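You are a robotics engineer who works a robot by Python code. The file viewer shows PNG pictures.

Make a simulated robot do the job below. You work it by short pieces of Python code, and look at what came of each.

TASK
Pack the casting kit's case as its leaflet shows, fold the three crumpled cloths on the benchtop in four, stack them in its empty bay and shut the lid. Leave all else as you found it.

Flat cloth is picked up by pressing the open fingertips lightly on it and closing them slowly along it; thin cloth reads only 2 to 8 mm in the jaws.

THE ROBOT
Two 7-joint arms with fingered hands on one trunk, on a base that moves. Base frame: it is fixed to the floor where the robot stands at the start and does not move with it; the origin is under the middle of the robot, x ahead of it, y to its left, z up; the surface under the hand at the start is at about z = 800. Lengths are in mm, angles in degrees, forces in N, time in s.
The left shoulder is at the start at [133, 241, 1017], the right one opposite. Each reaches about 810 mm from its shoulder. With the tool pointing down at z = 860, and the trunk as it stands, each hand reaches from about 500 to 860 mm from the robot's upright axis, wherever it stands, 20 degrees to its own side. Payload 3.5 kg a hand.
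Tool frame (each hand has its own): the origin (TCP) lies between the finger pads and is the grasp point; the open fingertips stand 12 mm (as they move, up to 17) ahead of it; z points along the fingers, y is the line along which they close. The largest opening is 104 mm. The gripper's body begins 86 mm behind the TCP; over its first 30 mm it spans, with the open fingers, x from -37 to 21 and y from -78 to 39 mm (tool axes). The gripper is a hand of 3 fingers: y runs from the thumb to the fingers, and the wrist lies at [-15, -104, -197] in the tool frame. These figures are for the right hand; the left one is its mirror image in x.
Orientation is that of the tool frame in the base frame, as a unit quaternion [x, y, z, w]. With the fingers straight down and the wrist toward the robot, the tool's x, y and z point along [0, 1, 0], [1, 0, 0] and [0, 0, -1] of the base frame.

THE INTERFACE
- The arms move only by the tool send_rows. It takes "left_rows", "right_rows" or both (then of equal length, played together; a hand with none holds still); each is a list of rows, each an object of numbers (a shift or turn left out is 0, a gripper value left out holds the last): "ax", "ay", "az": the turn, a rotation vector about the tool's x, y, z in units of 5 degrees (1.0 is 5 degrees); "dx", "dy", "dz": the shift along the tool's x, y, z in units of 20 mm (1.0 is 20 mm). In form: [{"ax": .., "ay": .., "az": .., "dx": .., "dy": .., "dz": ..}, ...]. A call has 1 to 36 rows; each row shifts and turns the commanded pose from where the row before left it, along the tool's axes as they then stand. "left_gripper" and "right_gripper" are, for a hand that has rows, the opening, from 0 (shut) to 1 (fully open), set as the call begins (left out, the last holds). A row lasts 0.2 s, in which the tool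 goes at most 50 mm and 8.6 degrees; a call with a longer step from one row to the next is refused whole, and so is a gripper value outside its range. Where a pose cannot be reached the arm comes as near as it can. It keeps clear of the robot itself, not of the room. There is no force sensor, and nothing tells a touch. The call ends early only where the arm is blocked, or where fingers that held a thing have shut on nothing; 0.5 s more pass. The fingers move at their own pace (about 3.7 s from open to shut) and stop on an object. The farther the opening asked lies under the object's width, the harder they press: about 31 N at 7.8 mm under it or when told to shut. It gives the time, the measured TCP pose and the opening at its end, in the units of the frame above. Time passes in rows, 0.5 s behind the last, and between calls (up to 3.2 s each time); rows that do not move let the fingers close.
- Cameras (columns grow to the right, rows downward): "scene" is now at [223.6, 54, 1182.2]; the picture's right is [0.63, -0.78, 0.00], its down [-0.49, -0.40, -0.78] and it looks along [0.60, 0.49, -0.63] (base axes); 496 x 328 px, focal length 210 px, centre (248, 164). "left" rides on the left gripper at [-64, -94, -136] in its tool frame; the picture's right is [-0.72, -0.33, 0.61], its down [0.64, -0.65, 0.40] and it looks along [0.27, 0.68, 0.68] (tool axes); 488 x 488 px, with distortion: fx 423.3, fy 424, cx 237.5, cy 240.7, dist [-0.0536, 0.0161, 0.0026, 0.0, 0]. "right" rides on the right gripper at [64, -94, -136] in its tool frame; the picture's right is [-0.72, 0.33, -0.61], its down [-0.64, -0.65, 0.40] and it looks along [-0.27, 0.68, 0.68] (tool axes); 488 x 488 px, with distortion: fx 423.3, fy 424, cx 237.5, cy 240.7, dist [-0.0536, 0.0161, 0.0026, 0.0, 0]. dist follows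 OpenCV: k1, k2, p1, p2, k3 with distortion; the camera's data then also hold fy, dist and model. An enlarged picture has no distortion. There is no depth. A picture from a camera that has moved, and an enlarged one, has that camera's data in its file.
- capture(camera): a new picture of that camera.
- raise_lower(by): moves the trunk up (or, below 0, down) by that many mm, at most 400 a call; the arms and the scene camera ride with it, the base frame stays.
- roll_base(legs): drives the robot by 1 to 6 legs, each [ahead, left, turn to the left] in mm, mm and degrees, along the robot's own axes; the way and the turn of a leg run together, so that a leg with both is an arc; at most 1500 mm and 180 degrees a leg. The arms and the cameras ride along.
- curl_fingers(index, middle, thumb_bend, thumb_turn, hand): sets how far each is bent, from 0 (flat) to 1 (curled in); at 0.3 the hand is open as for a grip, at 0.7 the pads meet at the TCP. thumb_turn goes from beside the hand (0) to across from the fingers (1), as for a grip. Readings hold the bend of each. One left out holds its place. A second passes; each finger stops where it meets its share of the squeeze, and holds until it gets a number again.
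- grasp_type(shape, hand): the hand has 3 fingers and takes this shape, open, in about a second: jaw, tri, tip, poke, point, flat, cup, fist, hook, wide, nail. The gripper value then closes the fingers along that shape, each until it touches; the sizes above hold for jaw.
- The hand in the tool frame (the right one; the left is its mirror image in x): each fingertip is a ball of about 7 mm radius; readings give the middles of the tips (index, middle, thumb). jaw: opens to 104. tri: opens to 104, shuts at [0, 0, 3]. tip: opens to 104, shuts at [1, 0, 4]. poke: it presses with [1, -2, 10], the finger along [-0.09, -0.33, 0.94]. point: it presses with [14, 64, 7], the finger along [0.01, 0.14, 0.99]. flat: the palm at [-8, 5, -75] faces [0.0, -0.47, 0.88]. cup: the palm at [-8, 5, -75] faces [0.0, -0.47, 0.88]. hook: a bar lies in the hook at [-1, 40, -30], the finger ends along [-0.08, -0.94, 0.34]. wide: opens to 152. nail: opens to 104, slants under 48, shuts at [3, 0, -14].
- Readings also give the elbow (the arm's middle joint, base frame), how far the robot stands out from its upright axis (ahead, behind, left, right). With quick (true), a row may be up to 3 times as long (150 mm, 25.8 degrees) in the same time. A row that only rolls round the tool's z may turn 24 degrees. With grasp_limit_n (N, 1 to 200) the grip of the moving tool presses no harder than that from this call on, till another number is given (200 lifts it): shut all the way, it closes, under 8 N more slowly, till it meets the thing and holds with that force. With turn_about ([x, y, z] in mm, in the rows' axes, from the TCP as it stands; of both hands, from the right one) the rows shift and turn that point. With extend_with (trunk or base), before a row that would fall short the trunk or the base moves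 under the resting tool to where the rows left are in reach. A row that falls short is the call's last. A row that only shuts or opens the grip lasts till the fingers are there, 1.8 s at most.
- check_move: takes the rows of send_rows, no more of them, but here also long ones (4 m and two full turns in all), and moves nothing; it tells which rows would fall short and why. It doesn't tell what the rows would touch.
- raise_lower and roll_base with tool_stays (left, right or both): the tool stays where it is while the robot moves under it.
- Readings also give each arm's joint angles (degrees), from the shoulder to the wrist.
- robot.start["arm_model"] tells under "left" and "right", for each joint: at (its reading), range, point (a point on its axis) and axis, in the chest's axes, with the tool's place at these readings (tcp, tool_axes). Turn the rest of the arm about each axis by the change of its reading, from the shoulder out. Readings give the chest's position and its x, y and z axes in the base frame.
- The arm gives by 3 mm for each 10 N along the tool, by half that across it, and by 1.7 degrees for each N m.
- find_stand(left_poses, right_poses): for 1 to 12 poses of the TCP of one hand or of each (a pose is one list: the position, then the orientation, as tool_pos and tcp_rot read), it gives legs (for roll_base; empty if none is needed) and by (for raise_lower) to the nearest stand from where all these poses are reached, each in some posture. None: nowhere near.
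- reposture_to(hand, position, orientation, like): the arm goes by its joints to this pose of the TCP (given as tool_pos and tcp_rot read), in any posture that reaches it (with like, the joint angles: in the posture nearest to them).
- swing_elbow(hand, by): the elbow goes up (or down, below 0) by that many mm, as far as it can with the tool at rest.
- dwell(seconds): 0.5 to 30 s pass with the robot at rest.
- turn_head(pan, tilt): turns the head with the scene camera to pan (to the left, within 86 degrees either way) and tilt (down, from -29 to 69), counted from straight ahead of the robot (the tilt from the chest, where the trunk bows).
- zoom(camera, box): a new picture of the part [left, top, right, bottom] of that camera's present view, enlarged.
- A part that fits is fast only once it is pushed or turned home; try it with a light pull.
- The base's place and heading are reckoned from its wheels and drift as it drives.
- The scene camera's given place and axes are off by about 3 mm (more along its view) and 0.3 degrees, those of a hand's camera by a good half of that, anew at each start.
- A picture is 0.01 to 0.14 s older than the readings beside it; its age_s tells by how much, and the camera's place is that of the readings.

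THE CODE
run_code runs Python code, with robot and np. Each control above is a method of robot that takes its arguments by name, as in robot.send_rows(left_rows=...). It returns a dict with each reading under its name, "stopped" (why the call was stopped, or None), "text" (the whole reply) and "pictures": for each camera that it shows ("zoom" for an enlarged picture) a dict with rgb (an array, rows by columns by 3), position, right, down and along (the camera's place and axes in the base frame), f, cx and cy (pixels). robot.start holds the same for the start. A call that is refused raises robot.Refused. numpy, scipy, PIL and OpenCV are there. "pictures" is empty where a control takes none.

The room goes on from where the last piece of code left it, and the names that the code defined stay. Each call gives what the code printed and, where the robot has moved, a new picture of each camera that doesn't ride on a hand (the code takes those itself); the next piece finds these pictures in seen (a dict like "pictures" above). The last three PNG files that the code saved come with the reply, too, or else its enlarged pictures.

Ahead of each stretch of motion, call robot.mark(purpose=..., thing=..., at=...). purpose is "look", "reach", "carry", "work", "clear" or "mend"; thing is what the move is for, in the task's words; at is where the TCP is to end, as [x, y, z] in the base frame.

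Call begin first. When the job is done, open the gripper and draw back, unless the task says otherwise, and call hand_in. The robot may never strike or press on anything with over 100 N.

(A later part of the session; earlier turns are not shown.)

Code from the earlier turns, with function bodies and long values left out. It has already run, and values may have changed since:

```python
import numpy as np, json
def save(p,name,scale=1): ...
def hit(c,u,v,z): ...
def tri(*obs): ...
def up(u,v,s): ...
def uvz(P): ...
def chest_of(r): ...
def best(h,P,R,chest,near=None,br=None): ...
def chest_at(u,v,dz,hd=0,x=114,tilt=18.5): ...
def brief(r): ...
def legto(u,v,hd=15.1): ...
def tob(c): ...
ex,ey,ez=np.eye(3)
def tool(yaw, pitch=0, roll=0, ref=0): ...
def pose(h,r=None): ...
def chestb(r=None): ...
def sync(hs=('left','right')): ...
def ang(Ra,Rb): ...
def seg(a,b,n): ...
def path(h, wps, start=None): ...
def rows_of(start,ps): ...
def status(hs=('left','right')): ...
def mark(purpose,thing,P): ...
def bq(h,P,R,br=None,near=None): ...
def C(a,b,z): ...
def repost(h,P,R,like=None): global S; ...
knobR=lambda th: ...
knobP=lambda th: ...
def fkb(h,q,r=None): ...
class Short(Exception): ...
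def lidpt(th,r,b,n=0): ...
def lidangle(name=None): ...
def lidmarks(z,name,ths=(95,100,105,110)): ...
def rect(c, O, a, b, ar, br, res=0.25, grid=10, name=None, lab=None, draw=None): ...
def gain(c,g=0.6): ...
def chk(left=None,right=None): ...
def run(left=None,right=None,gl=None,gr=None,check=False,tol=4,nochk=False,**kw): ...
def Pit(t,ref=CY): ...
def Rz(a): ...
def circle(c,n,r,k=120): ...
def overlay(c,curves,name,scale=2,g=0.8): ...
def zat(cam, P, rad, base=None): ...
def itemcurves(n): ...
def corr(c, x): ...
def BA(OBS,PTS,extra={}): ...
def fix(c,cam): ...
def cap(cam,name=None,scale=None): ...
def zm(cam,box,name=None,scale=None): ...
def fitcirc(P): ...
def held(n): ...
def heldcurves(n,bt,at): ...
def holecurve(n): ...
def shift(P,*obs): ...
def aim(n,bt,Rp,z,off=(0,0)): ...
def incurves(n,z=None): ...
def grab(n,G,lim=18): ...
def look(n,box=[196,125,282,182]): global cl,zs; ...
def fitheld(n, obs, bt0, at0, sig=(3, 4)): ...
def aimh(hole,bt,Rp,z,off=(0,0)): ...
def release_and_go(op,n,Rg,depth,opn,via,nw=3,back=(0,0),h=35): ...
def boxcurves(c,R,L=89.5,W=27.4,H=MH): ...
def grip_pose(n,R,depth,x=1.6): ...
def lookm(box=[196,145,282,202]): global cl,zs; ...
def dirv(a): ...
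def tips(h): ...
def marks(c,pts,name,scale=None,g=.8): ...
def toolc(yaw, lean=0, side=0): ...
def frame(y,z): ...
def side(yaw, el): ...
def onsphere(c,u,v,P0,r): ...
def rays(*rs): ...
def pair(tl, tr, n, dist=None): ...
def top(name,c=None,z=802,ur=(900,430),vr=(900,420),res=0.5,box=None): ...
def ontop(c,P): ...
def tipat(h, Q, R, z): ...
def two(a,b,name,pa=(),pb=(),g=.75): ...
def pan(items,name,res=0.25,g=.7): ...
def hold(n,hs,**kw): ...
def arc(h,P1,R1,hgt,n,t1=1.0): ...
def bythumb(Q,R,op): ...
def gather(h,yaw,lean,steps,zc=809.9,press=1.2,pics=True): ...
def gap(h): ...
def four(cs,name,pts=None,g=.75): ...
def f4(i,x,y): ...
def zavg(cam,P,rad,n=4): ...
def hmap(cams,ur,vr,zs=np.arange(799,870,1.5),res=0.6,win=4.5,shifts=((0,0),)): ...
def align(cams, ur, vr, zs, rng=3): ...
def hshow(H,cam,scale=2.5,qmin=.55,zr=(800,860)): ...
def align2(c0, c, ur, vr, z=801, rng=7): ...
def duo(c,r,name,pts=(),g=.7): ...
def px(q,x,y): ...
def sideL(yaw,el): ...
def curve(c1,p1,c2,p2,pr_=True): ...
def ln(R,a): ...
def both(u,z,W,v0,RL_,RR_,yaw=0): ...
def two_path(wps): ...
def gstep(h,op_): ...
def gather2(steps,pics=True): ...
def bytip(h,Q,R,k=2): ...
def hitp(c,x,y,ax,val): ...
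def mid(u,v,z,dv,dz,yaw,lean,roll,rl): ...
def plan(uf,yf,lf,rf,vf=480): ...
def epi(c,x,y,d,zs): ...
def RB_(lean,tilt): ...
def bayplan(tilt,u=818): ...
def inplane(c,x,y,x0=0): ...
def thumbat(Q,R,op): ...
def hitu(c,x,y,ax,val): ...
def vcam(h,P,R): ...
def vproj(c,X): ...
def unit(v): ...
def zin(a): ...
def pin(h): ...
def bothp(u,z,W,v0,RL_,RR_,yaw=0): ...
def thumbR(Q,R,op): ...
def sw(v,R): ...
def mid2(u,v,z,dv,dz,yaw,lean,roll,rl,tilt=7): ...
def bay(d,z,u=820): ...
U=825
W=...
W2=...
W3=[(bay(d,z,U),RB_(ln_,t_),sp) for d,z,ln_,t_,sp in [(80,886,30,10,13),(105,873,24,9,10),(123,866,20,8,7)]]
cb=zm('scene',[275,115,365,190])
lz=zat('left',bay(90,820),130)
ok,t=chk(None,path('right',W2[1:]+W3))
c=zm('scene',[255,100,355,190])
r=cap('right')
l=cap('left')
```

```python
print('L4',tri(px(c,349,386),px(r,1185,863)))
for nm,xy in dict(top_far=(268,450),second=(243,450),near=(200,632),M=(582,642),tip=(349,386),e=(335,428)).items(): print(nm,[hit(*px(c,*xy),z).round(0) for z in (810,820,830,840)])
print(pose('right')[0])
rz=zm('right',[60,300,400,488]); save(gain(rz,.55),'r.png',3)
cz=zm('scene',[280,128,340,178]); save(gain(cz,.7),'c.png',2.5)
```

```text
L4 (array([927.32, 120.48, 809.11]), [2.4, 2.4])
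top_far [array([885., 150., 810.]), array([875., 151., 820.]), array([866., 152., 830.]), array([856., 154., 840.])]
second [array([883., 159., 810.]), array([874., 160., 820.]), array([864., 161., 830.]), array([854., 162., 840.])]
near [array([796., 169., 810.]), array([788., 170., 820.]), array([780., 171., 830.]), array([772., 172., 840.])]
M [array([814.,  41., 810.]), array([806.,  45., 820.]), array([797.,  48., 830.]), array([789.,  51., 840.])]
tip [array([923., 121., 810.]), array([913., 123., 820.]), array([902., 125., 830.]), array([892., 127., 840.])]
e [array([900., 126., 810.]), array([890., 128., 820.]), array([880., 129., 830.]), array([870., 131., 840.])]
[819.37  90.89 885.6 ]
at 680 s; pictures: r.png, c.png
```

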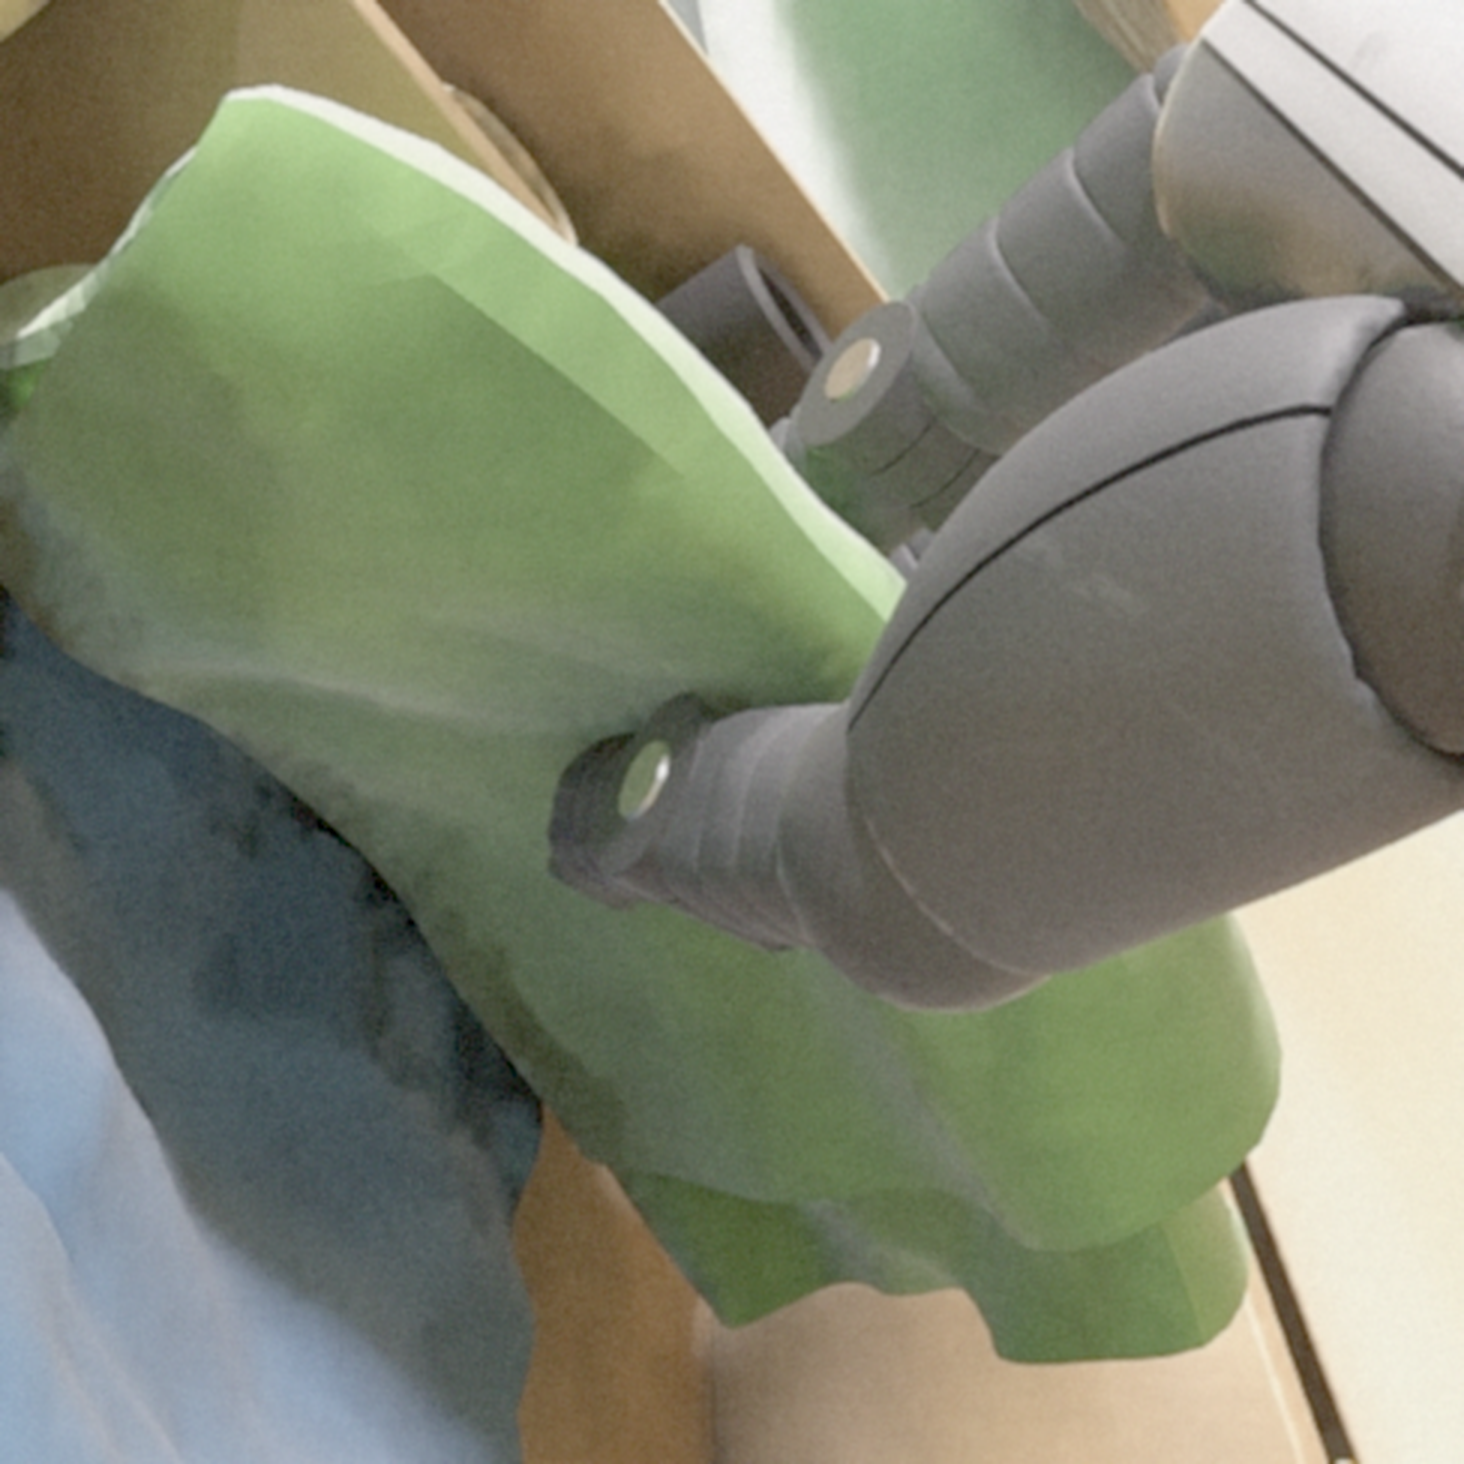

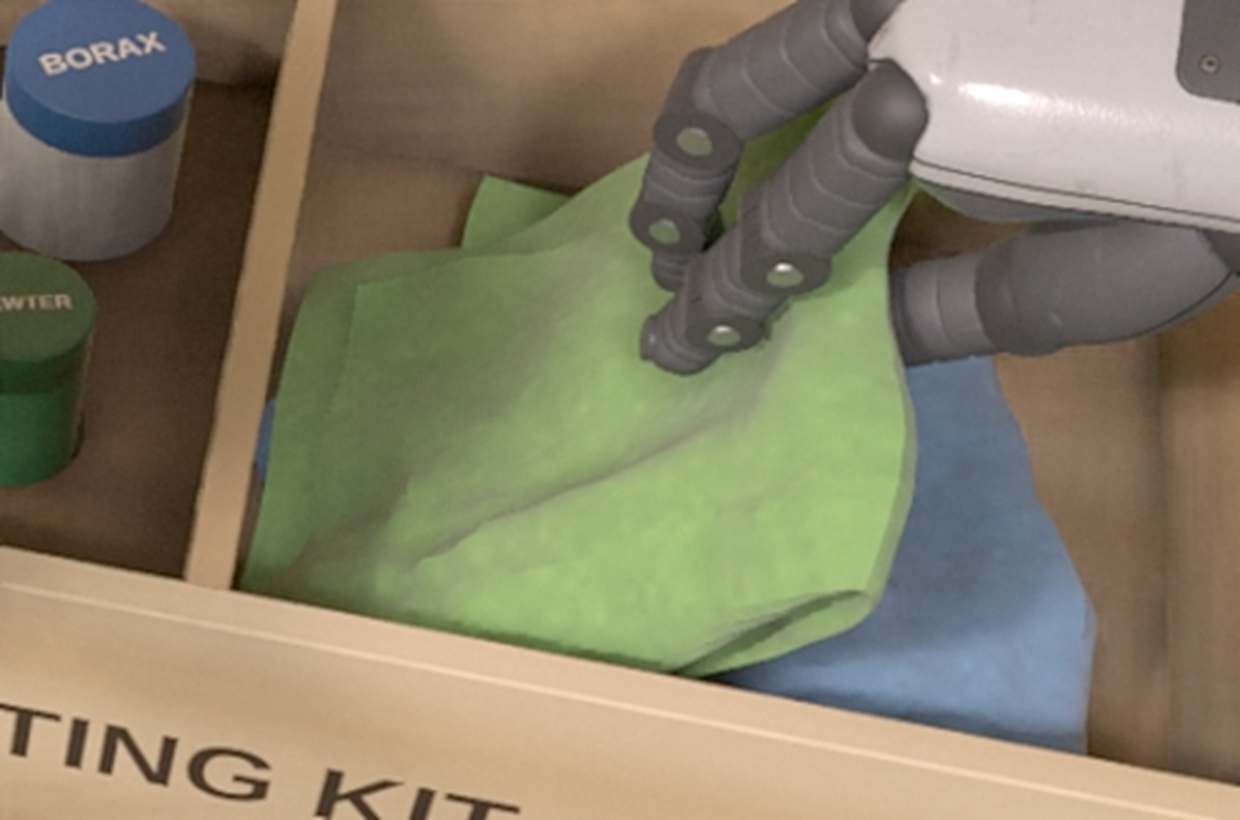

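```python
W3=[(bay(d,z,u),RB_(ln_,t_),sp) for d,z,u,ln_,t_,sp in [(105,875,822,24,9,10),(126,866,819,18,8,7),(121,851,819,15,7,5)]]
ok,t=chk(None,path('right',W3)); print(t[:300])
mark('carry','green cloth',W3[-1][0])
run(None,path('right',W3),quiet=True); print(gap('right')); status()
c=zm('scene',[270,105,370,195]); r=cap('right'); duo(c,r,'d.png')
cz=zm('scene',[275,115,365,190]); rect(gain(cz,.7),[0,0,830],ey,ex,(200,-50),(950,700),res=0.25,grid=10,lab=20,name='t.png')
```

```text
11 rows: every row is in reach
[14.7 19.3]
left at [629.4 333.  990.3] err [ 0.   0.4 -0.2] 0.0 open 33.1 q [61, 49, -56, 128, 62, -73, 13]
right at [811.6  49.9 851.4] err [ 1.1 -0.   0.4] 0.1 open 0.0 q [68, 24, -68, 38, 121, -63, -96]
at 683 s; pictures: scene, d.png, t.png
```

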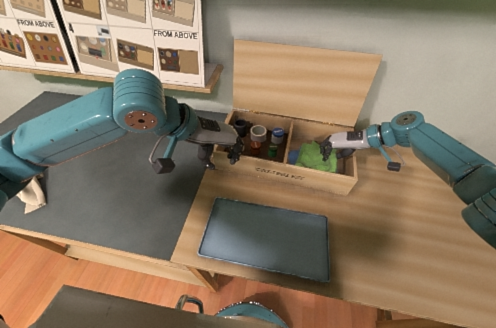

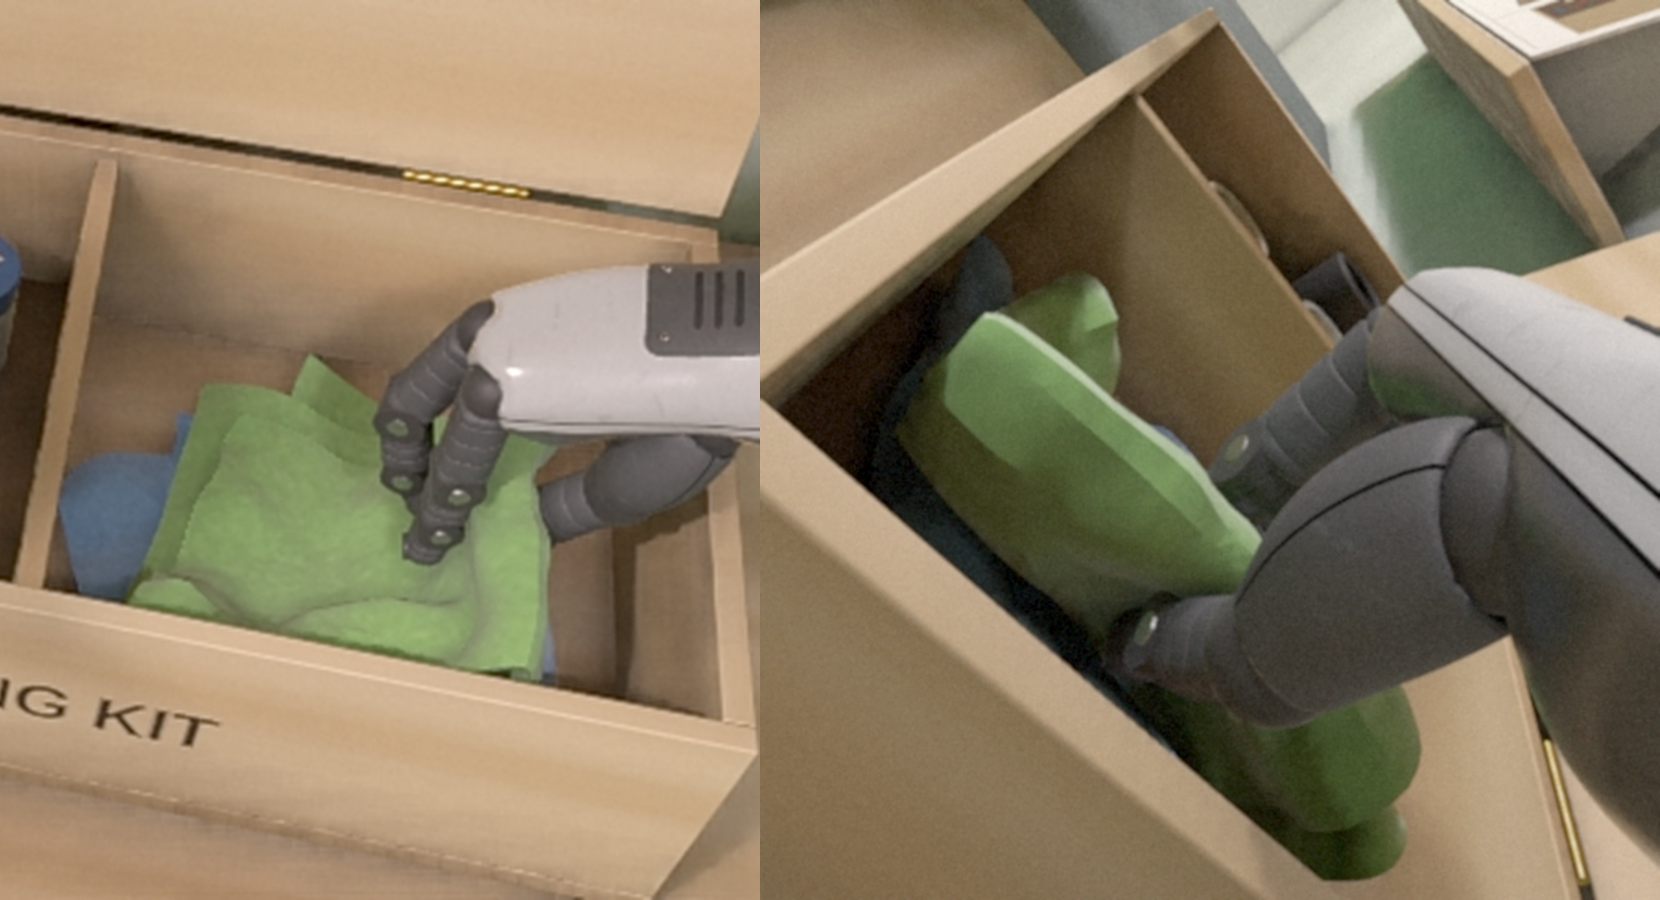

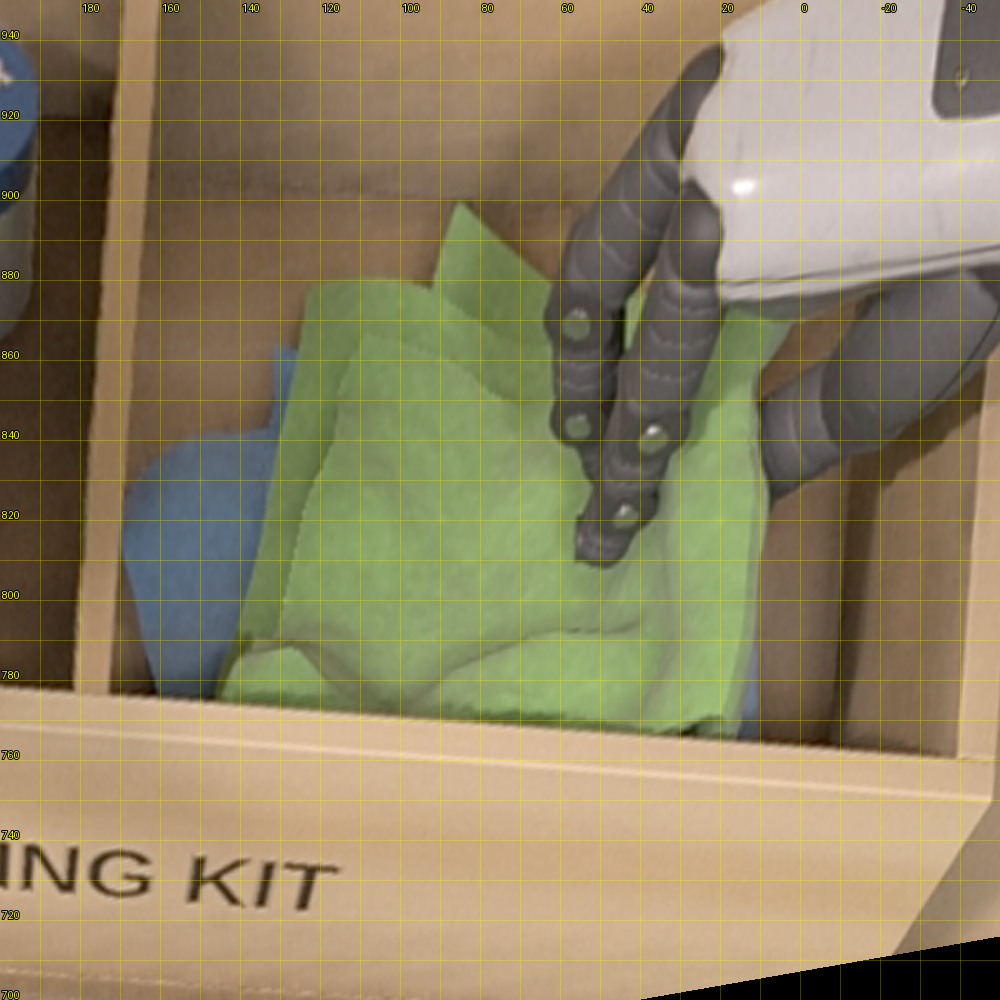

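```python
rz=zm('right',[40,110,300,370]); cz=zm('scene',[285,135,335,178]); duo(cz,rz,'d.png',g=.55)
lz=zat('left',bay(80,830),110); save(gain(lz,.7),'l.png',2)
```

```text
at 683 s; pictures: d.png, l.png
```

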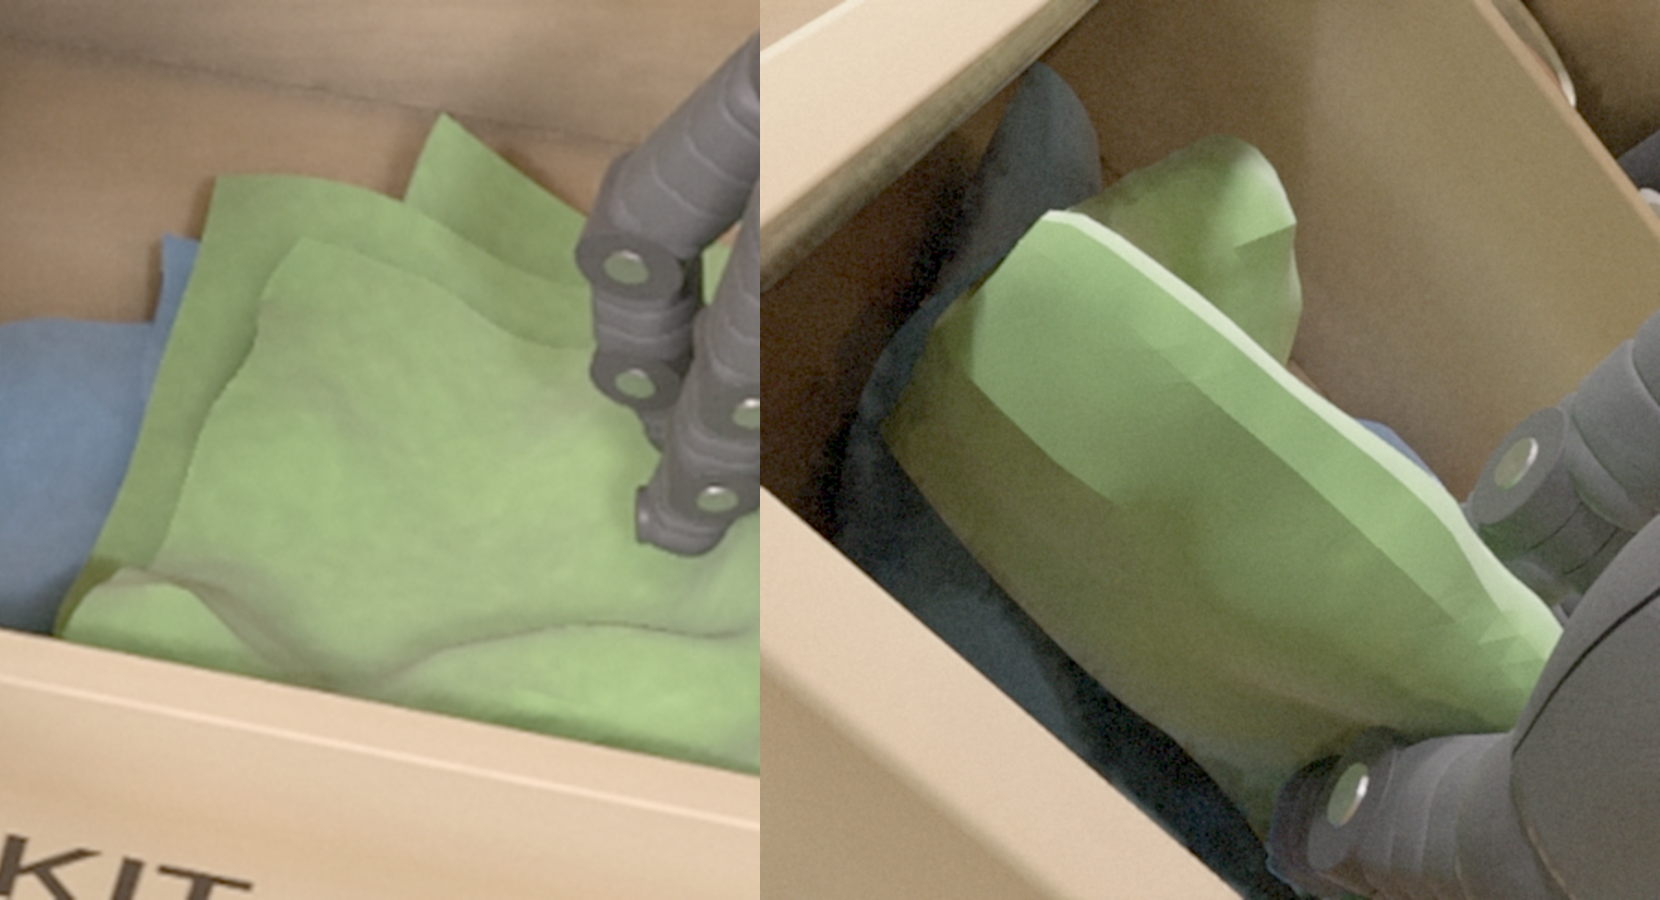

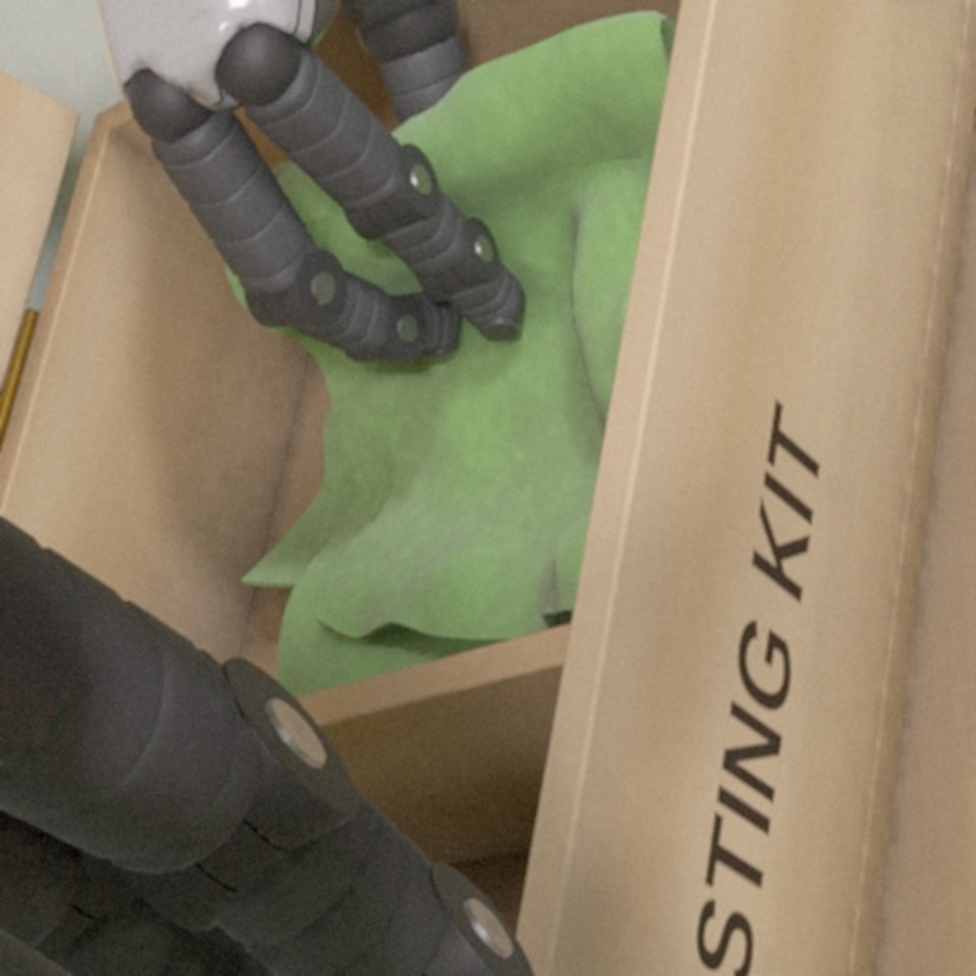

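```python
def L(x,y): return (lz,*up(x,y,2))
print('L3',tri(px(cz,444,113),L(242,581)))
print('L1',tri(px(cz,300,238),L(317,620)))
print('hump',tri(px(cz,165,572),L(548,585)), tri(px(cz,165,575),px(rz,1294,222)), tri(px(cz,110,590),px(rz,1235,140)))
print('L2',[hit(*px(cz,217,178),z).round(0) for z in (810,820,830)])
print('bottom near-most',[hit(*px(rz,882,425),z).round(0) for z in (820,830,840)])
print('blue near corner',[hit(*px(rz,1040,62),z).round(0) for z in (810,820,830)])
print('M',tri((lz,*up(668,18,2)),px(rz,1050,212)))
print(tips('right'))
```

```text
L3 (array([901.4 ,  84.88, 828.81]), [0.3, 0.3])
L1 (array([864.72, 109.57, 832.08]), [0.4, 0.4])
hump (array([782.32, 131.03, 839.99]), [0.0, 0.0]) (array([775.63, 132.27, 847.57]), [0.2, 0.2]) (array([764.71, 140.35, 848.96]), [4.0, 4.0])
L2 [array([898., 119., 810.]), array([888., 121., 820.]), array([878., 123., 830.])]
bottom near-most [array([748.,  68., 820.]), array([746.,  58., 830.]), array([744.,  47., 840.])]
blue near corner [array([736., 178., 810.]), array([735., 160., 820.]), array([734., 142., 830.])]
M (array([734.64,  36.65, 878.14]), [2.8, 2.8])
[[805.39  52.78 846.91]
 [825.5   51.49 848.71]
 [811.08  39.41 844.56]]
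at 683 s; pictures: none, as the robot has not moved
```

```python
W=[(bay(d,z,819),RB_(ln_,7),sp,n) for d,z,ln_,sp,n in [(119,860,14,10,3),(135,882,14,14,1),(153,902,14,15,1),(158,935,12,30,1)]]+[(bay(150,1000,790),RB_(0,6),40,1)]
mark('clear','green cloth',W[-1][0])
run(None,path('right',W),gr=24,quiet=True); status()
c=zm('scene',[275,115,365,190]); r=cap('right'); duo(c,r,'d.png')
rect(gain(c,.7),[0,0,830],ey,ex,(200,-50),(950,700),res=0.25,grid=10,lab=20,name='t.png')
lz=zat('left',bay(80,830),120); save(gain(lz,.7),'l.png',2)
```

```text
left at [629.4 332.9 990.2] err [-0.   0.3 -0.3] 0.0 open 33.1 q [61, 49, -56, 128, 62, -73, 13]
right at [779.5  20.8 999.6] err [ 0.  -0.1 -0.4] 0.4 open 24.2 q [87, 40, -79, 74, 109, -66, -58]
at 686 s; pictures: scene, d.png, t.png, l.png
```

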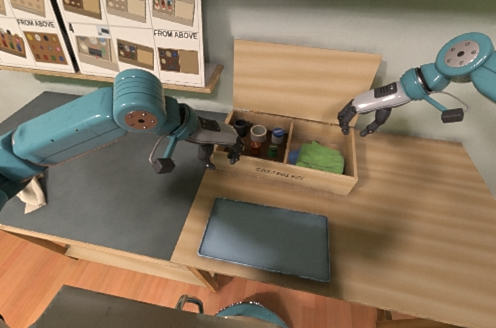

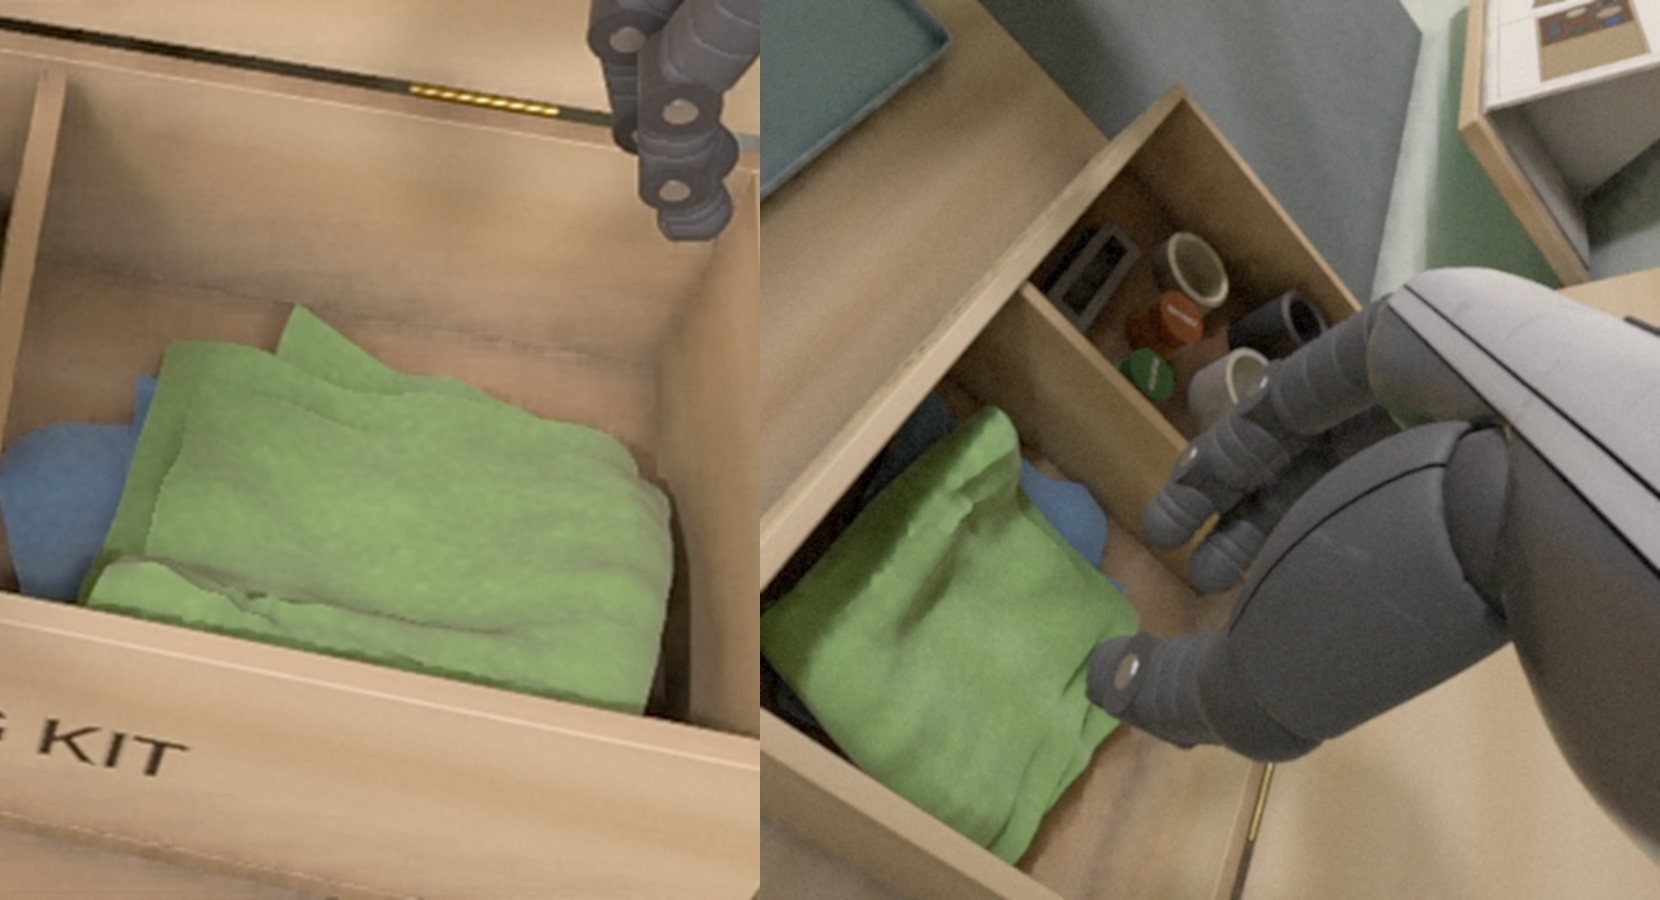

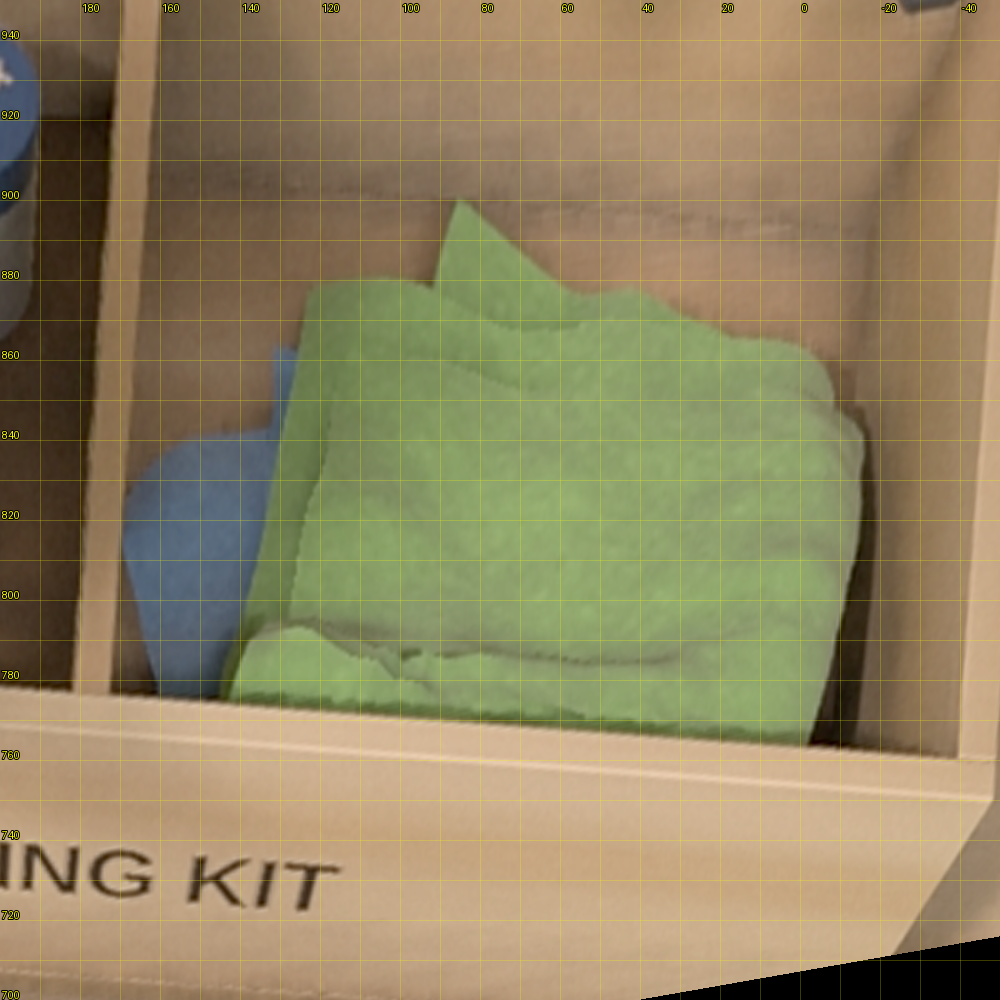

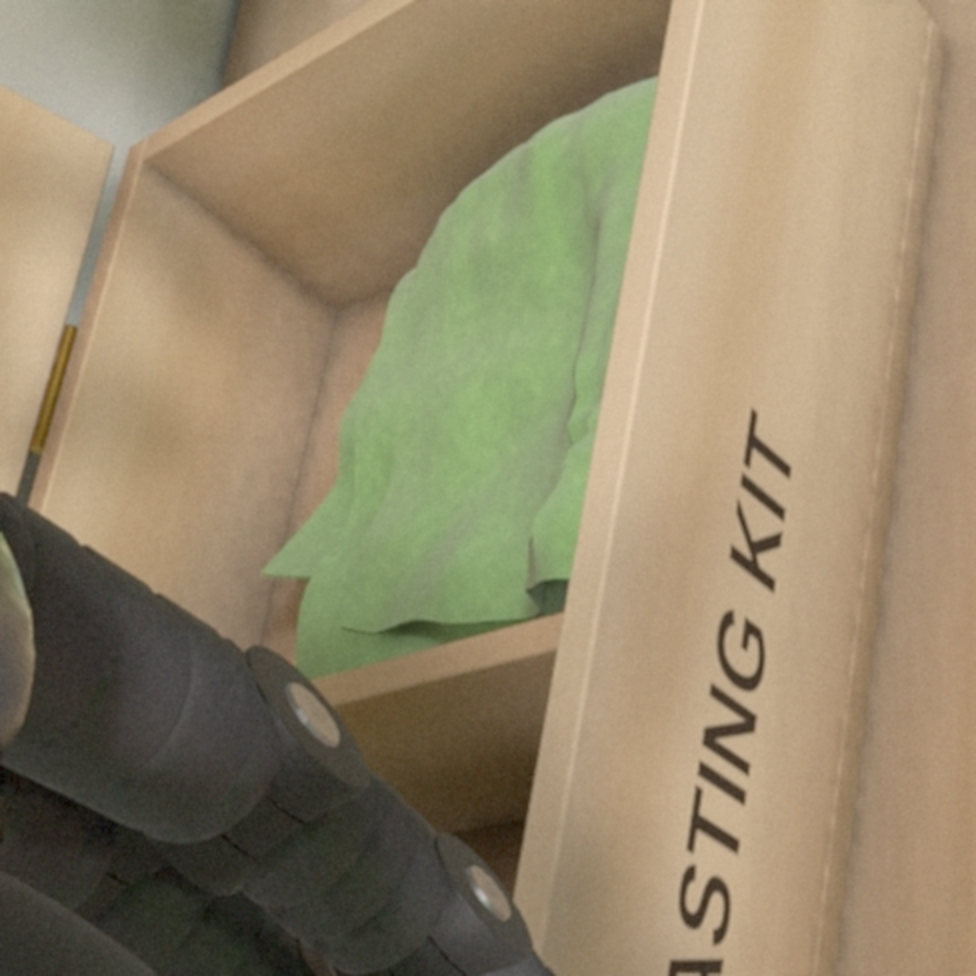

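```python
rz=zm('right',[0,200,270,470]); save(gain(rz,.5),'r.png',2.6)
rect(gain(rz,.5),[0,0,833],ey,ex,(200,-50),(950,700),res=0.25,grid=10,lab=20,name='t2.png')
```

```text
at 686 s; pictures: r.png, t2.png
```

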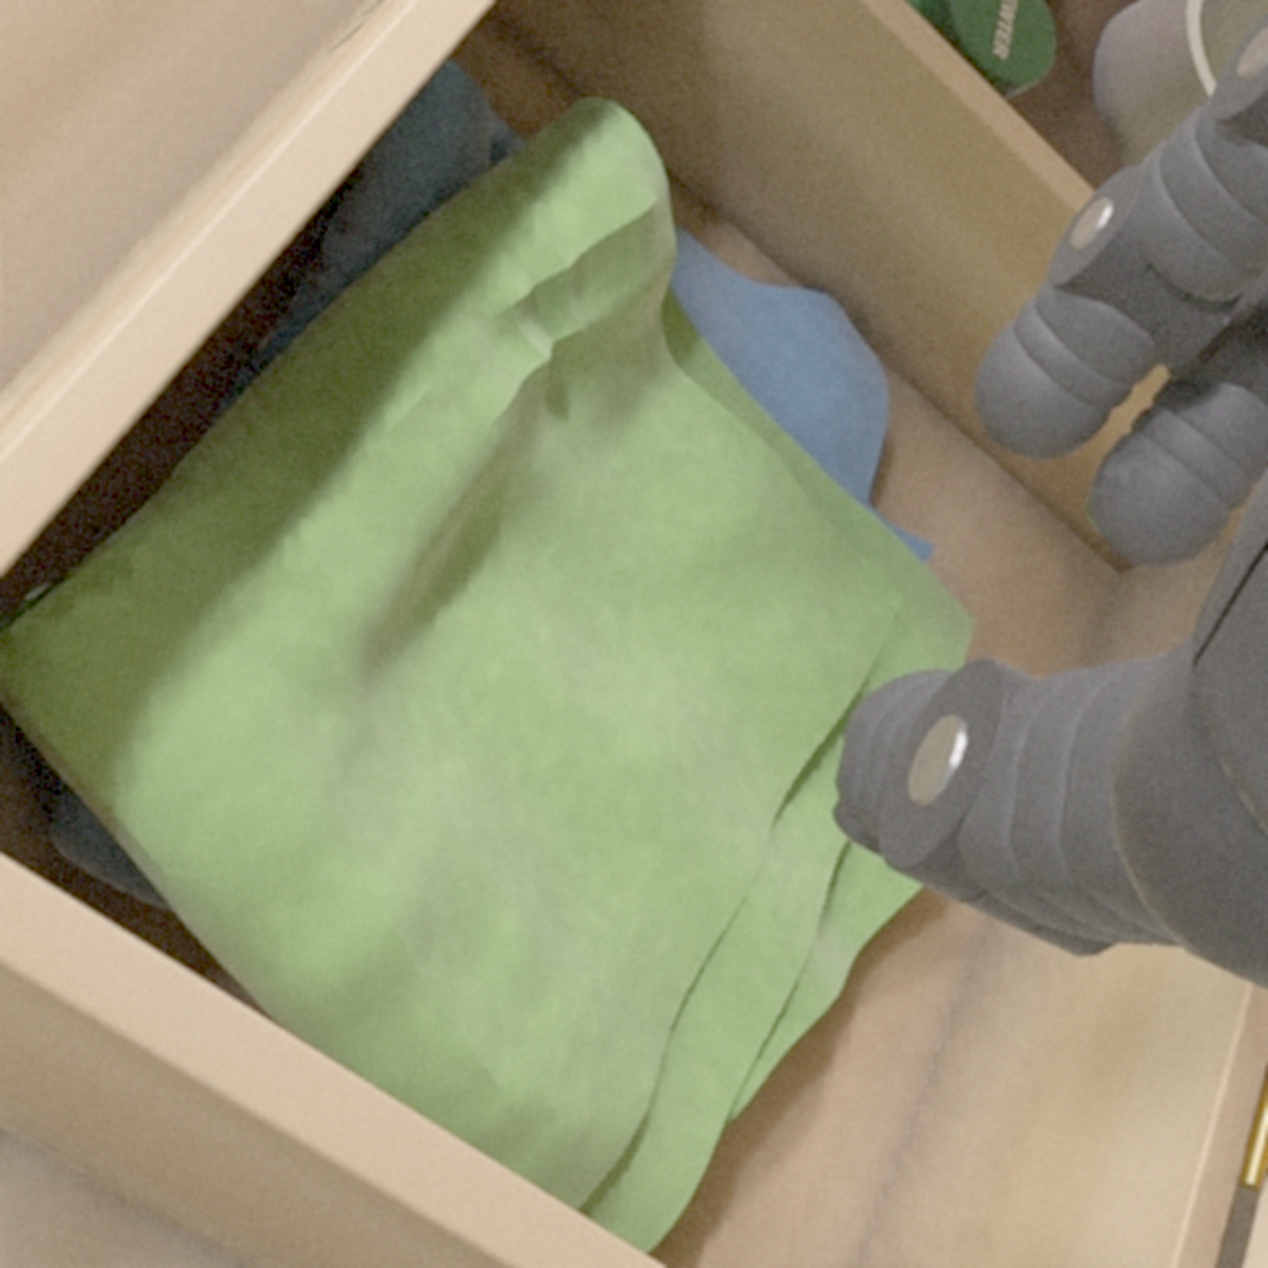

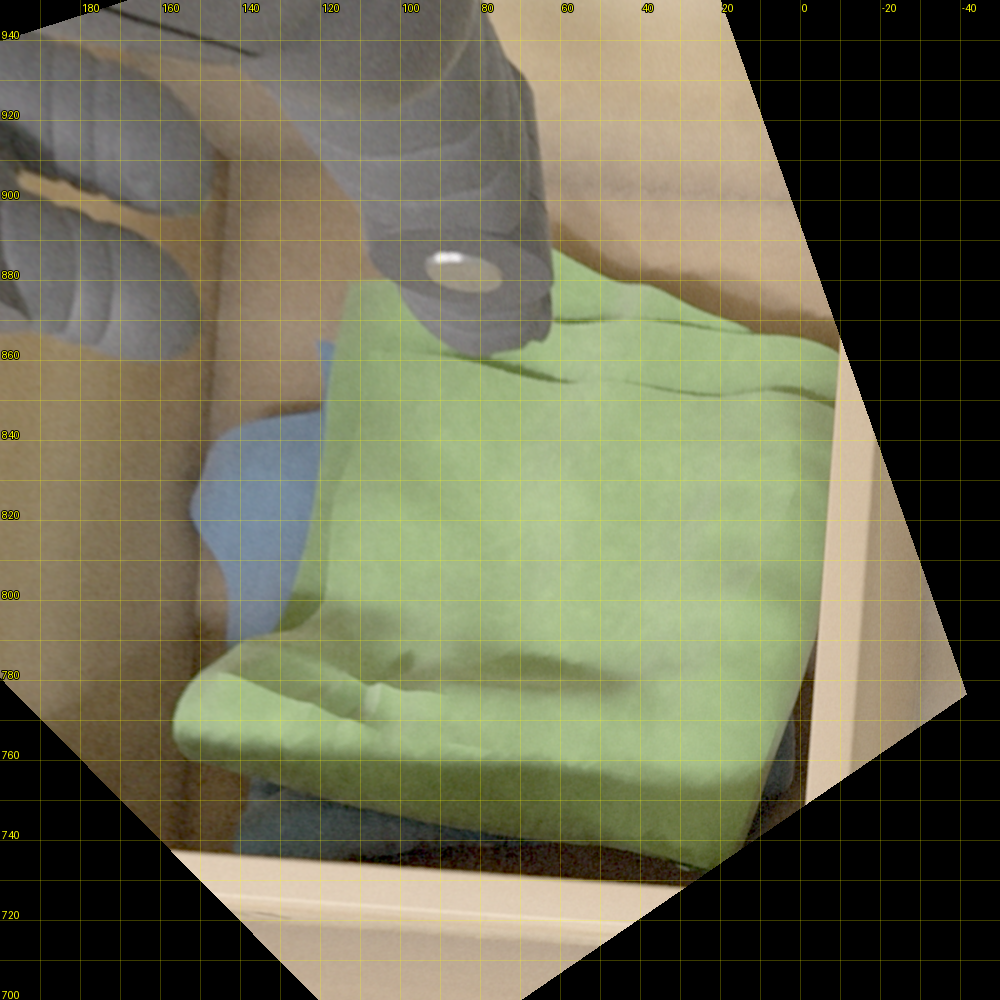

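```python
TP=np.array([14,64,7.])
Rp=toolc(32,-10,0)
def ptcp(tip,R=None):
    R=Rp if R is None else R
    return np.asarray(tip,float)-R@TP
P1=ptcp([887,80,880]); print(P1,Rp.round(2))
pr=path('right',[(ptcp([860,70,960]),toolc(45,-6,0),40),(P1,Rp,30)])
pr2=path('right',[(ptcp([887,80,808.5]),Rp,15),(ptcp([889,112,808.5]),Rp,8)],start=pr[-1])
ok,t=chk(None,pr+pr2); print(t[:300])
for nm,q in dict(knuckle=(24,70,-80),knuckle2=(-28,60,-90),body=(-37,39,-100),body2=(21,39,-100),thumb=(0,-52,-50),bodyb=(-37,-78,-86)).items(): print(nm,(ptcp([889,112,808.5])+Rp@np.array(q)).round(0),(ptcp([887,80,808.5])+Rp@np.array(q)).round(0))
```

```text
[842.    35.37 898.01] [[-0.53  0.84 -0.15]
 [ 0.85  0.52 -0.09]
 [ 0.   -0.17 -0.98]]
18 rows: every row is in reach
knuckle [902. 132. 893.] [900. 100. 893.]
knuckle2 [922.  83. 905.] [920.  51. 905.]
body [911.  66. 918.] [909.  34. 918.]
body2 [880. 115. 918.] [878.  83. 918.]
thumb [808.  45. 885.] [806.  13. 885.]
bodyb [811.   3. 925.] [809. -29. 925.]
at 686 s; pictures: scene
```

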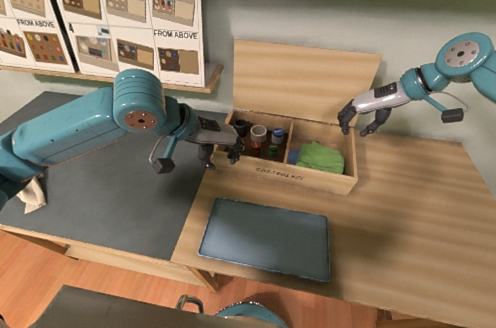

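```python
mark('reach','green cloth corner',ptcp([887,80,809]))
S=robot.grasp_type(shape='point',hand='right')
print(S['right_fingertips'])
pr=path('right',[(ptcp([860,70,960]),toolc(45,-6,0),40),(ptcp([887,80,890]),Rp,30),(ptcp([887,80,848]),Rp,15)])
run(None,pr,quiet=True); status(); print(tips('right'))
c=zm('scene',[275,105,365,190]); r=cap('right'); duo(c,r,'d.png',pts=[[887,80,829],[901,85,829],[887,80,809]])
```

```text
[[13.7, 66.9, -2.1], [-9.6, -7.7, -51.0], [19.7, 33.4, -28.3]]
left at [629.2 332.9 990.4] err [-0.1  0.2 -0.1] 0.0 open 33.1 q [61, 49, -56, 128, 62, -73, 13]
right at [842.3  35.4 865.7] err [ 0.3  0.  -0.3] 0.2 open 0.0 q [82, 23, -91, 53, 84, -49, -2]
[[887.92  80.29 854.79]
 [850.12  28.77 923.46]
 [863.17  68.37 887.46]]
at 690 s; pictures: scene, d.png
```

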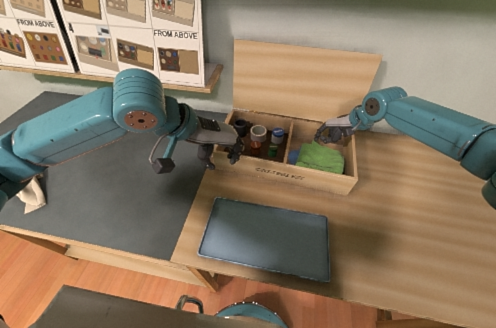

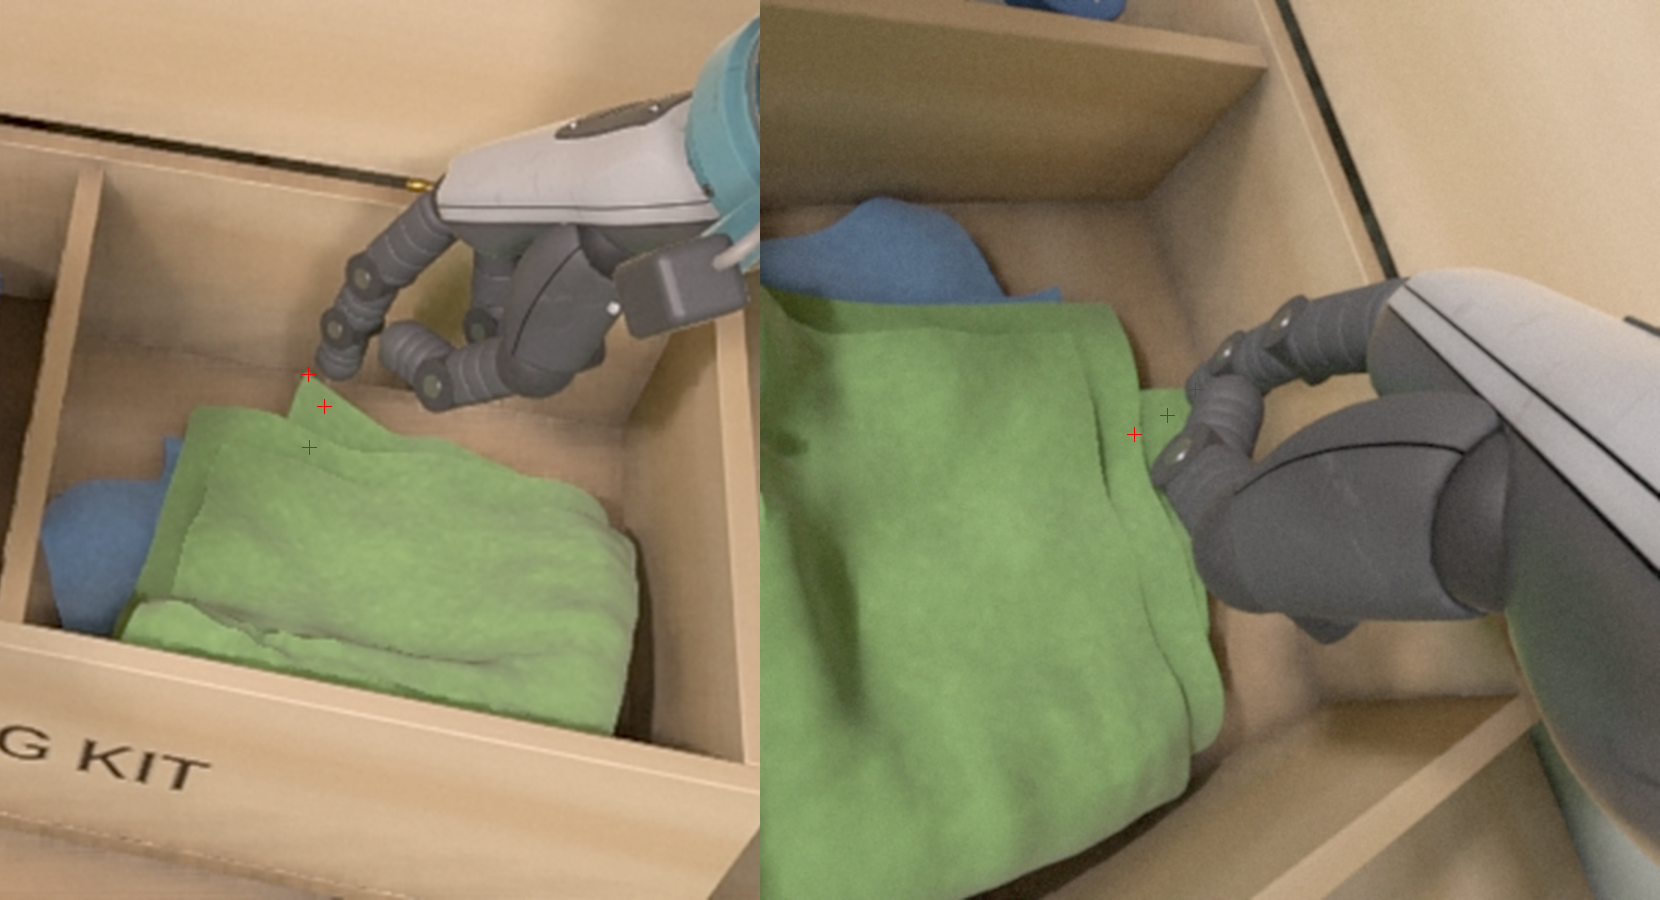

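```python
mark('work','green cloth corner',ptcp([887,113,809]))
pr=path('right',[(ptcp([887,79,828]),Rp,12),(ptcp([887,79,809]),Rp,7),(ptcp([887,79,809]),Rp,7,1),(ptcp([888,98,809]),Rp,7)])
run(None,pr,quiet=True); status(); print(tips('right')[0])
c=zm('scene',[275,115,355,190]); r=cap('right'); duo(c,r,'d.png')
```

```text
left at [629.2 332.9 990.4] err [-0.1  0.2 -0.1] 0.0 open 33.1 q [61, 49, -56, 128, 62, -73, 13]
right at [843.3  53.2 827.4] err [ 0.3 -0.2  0.4] 0.1 open 96.0 q [78, 18, -92, 44, 85, -45, -4]
[888.71  97.01 816.54]
at 692 s; pictures: scene, d.png
```

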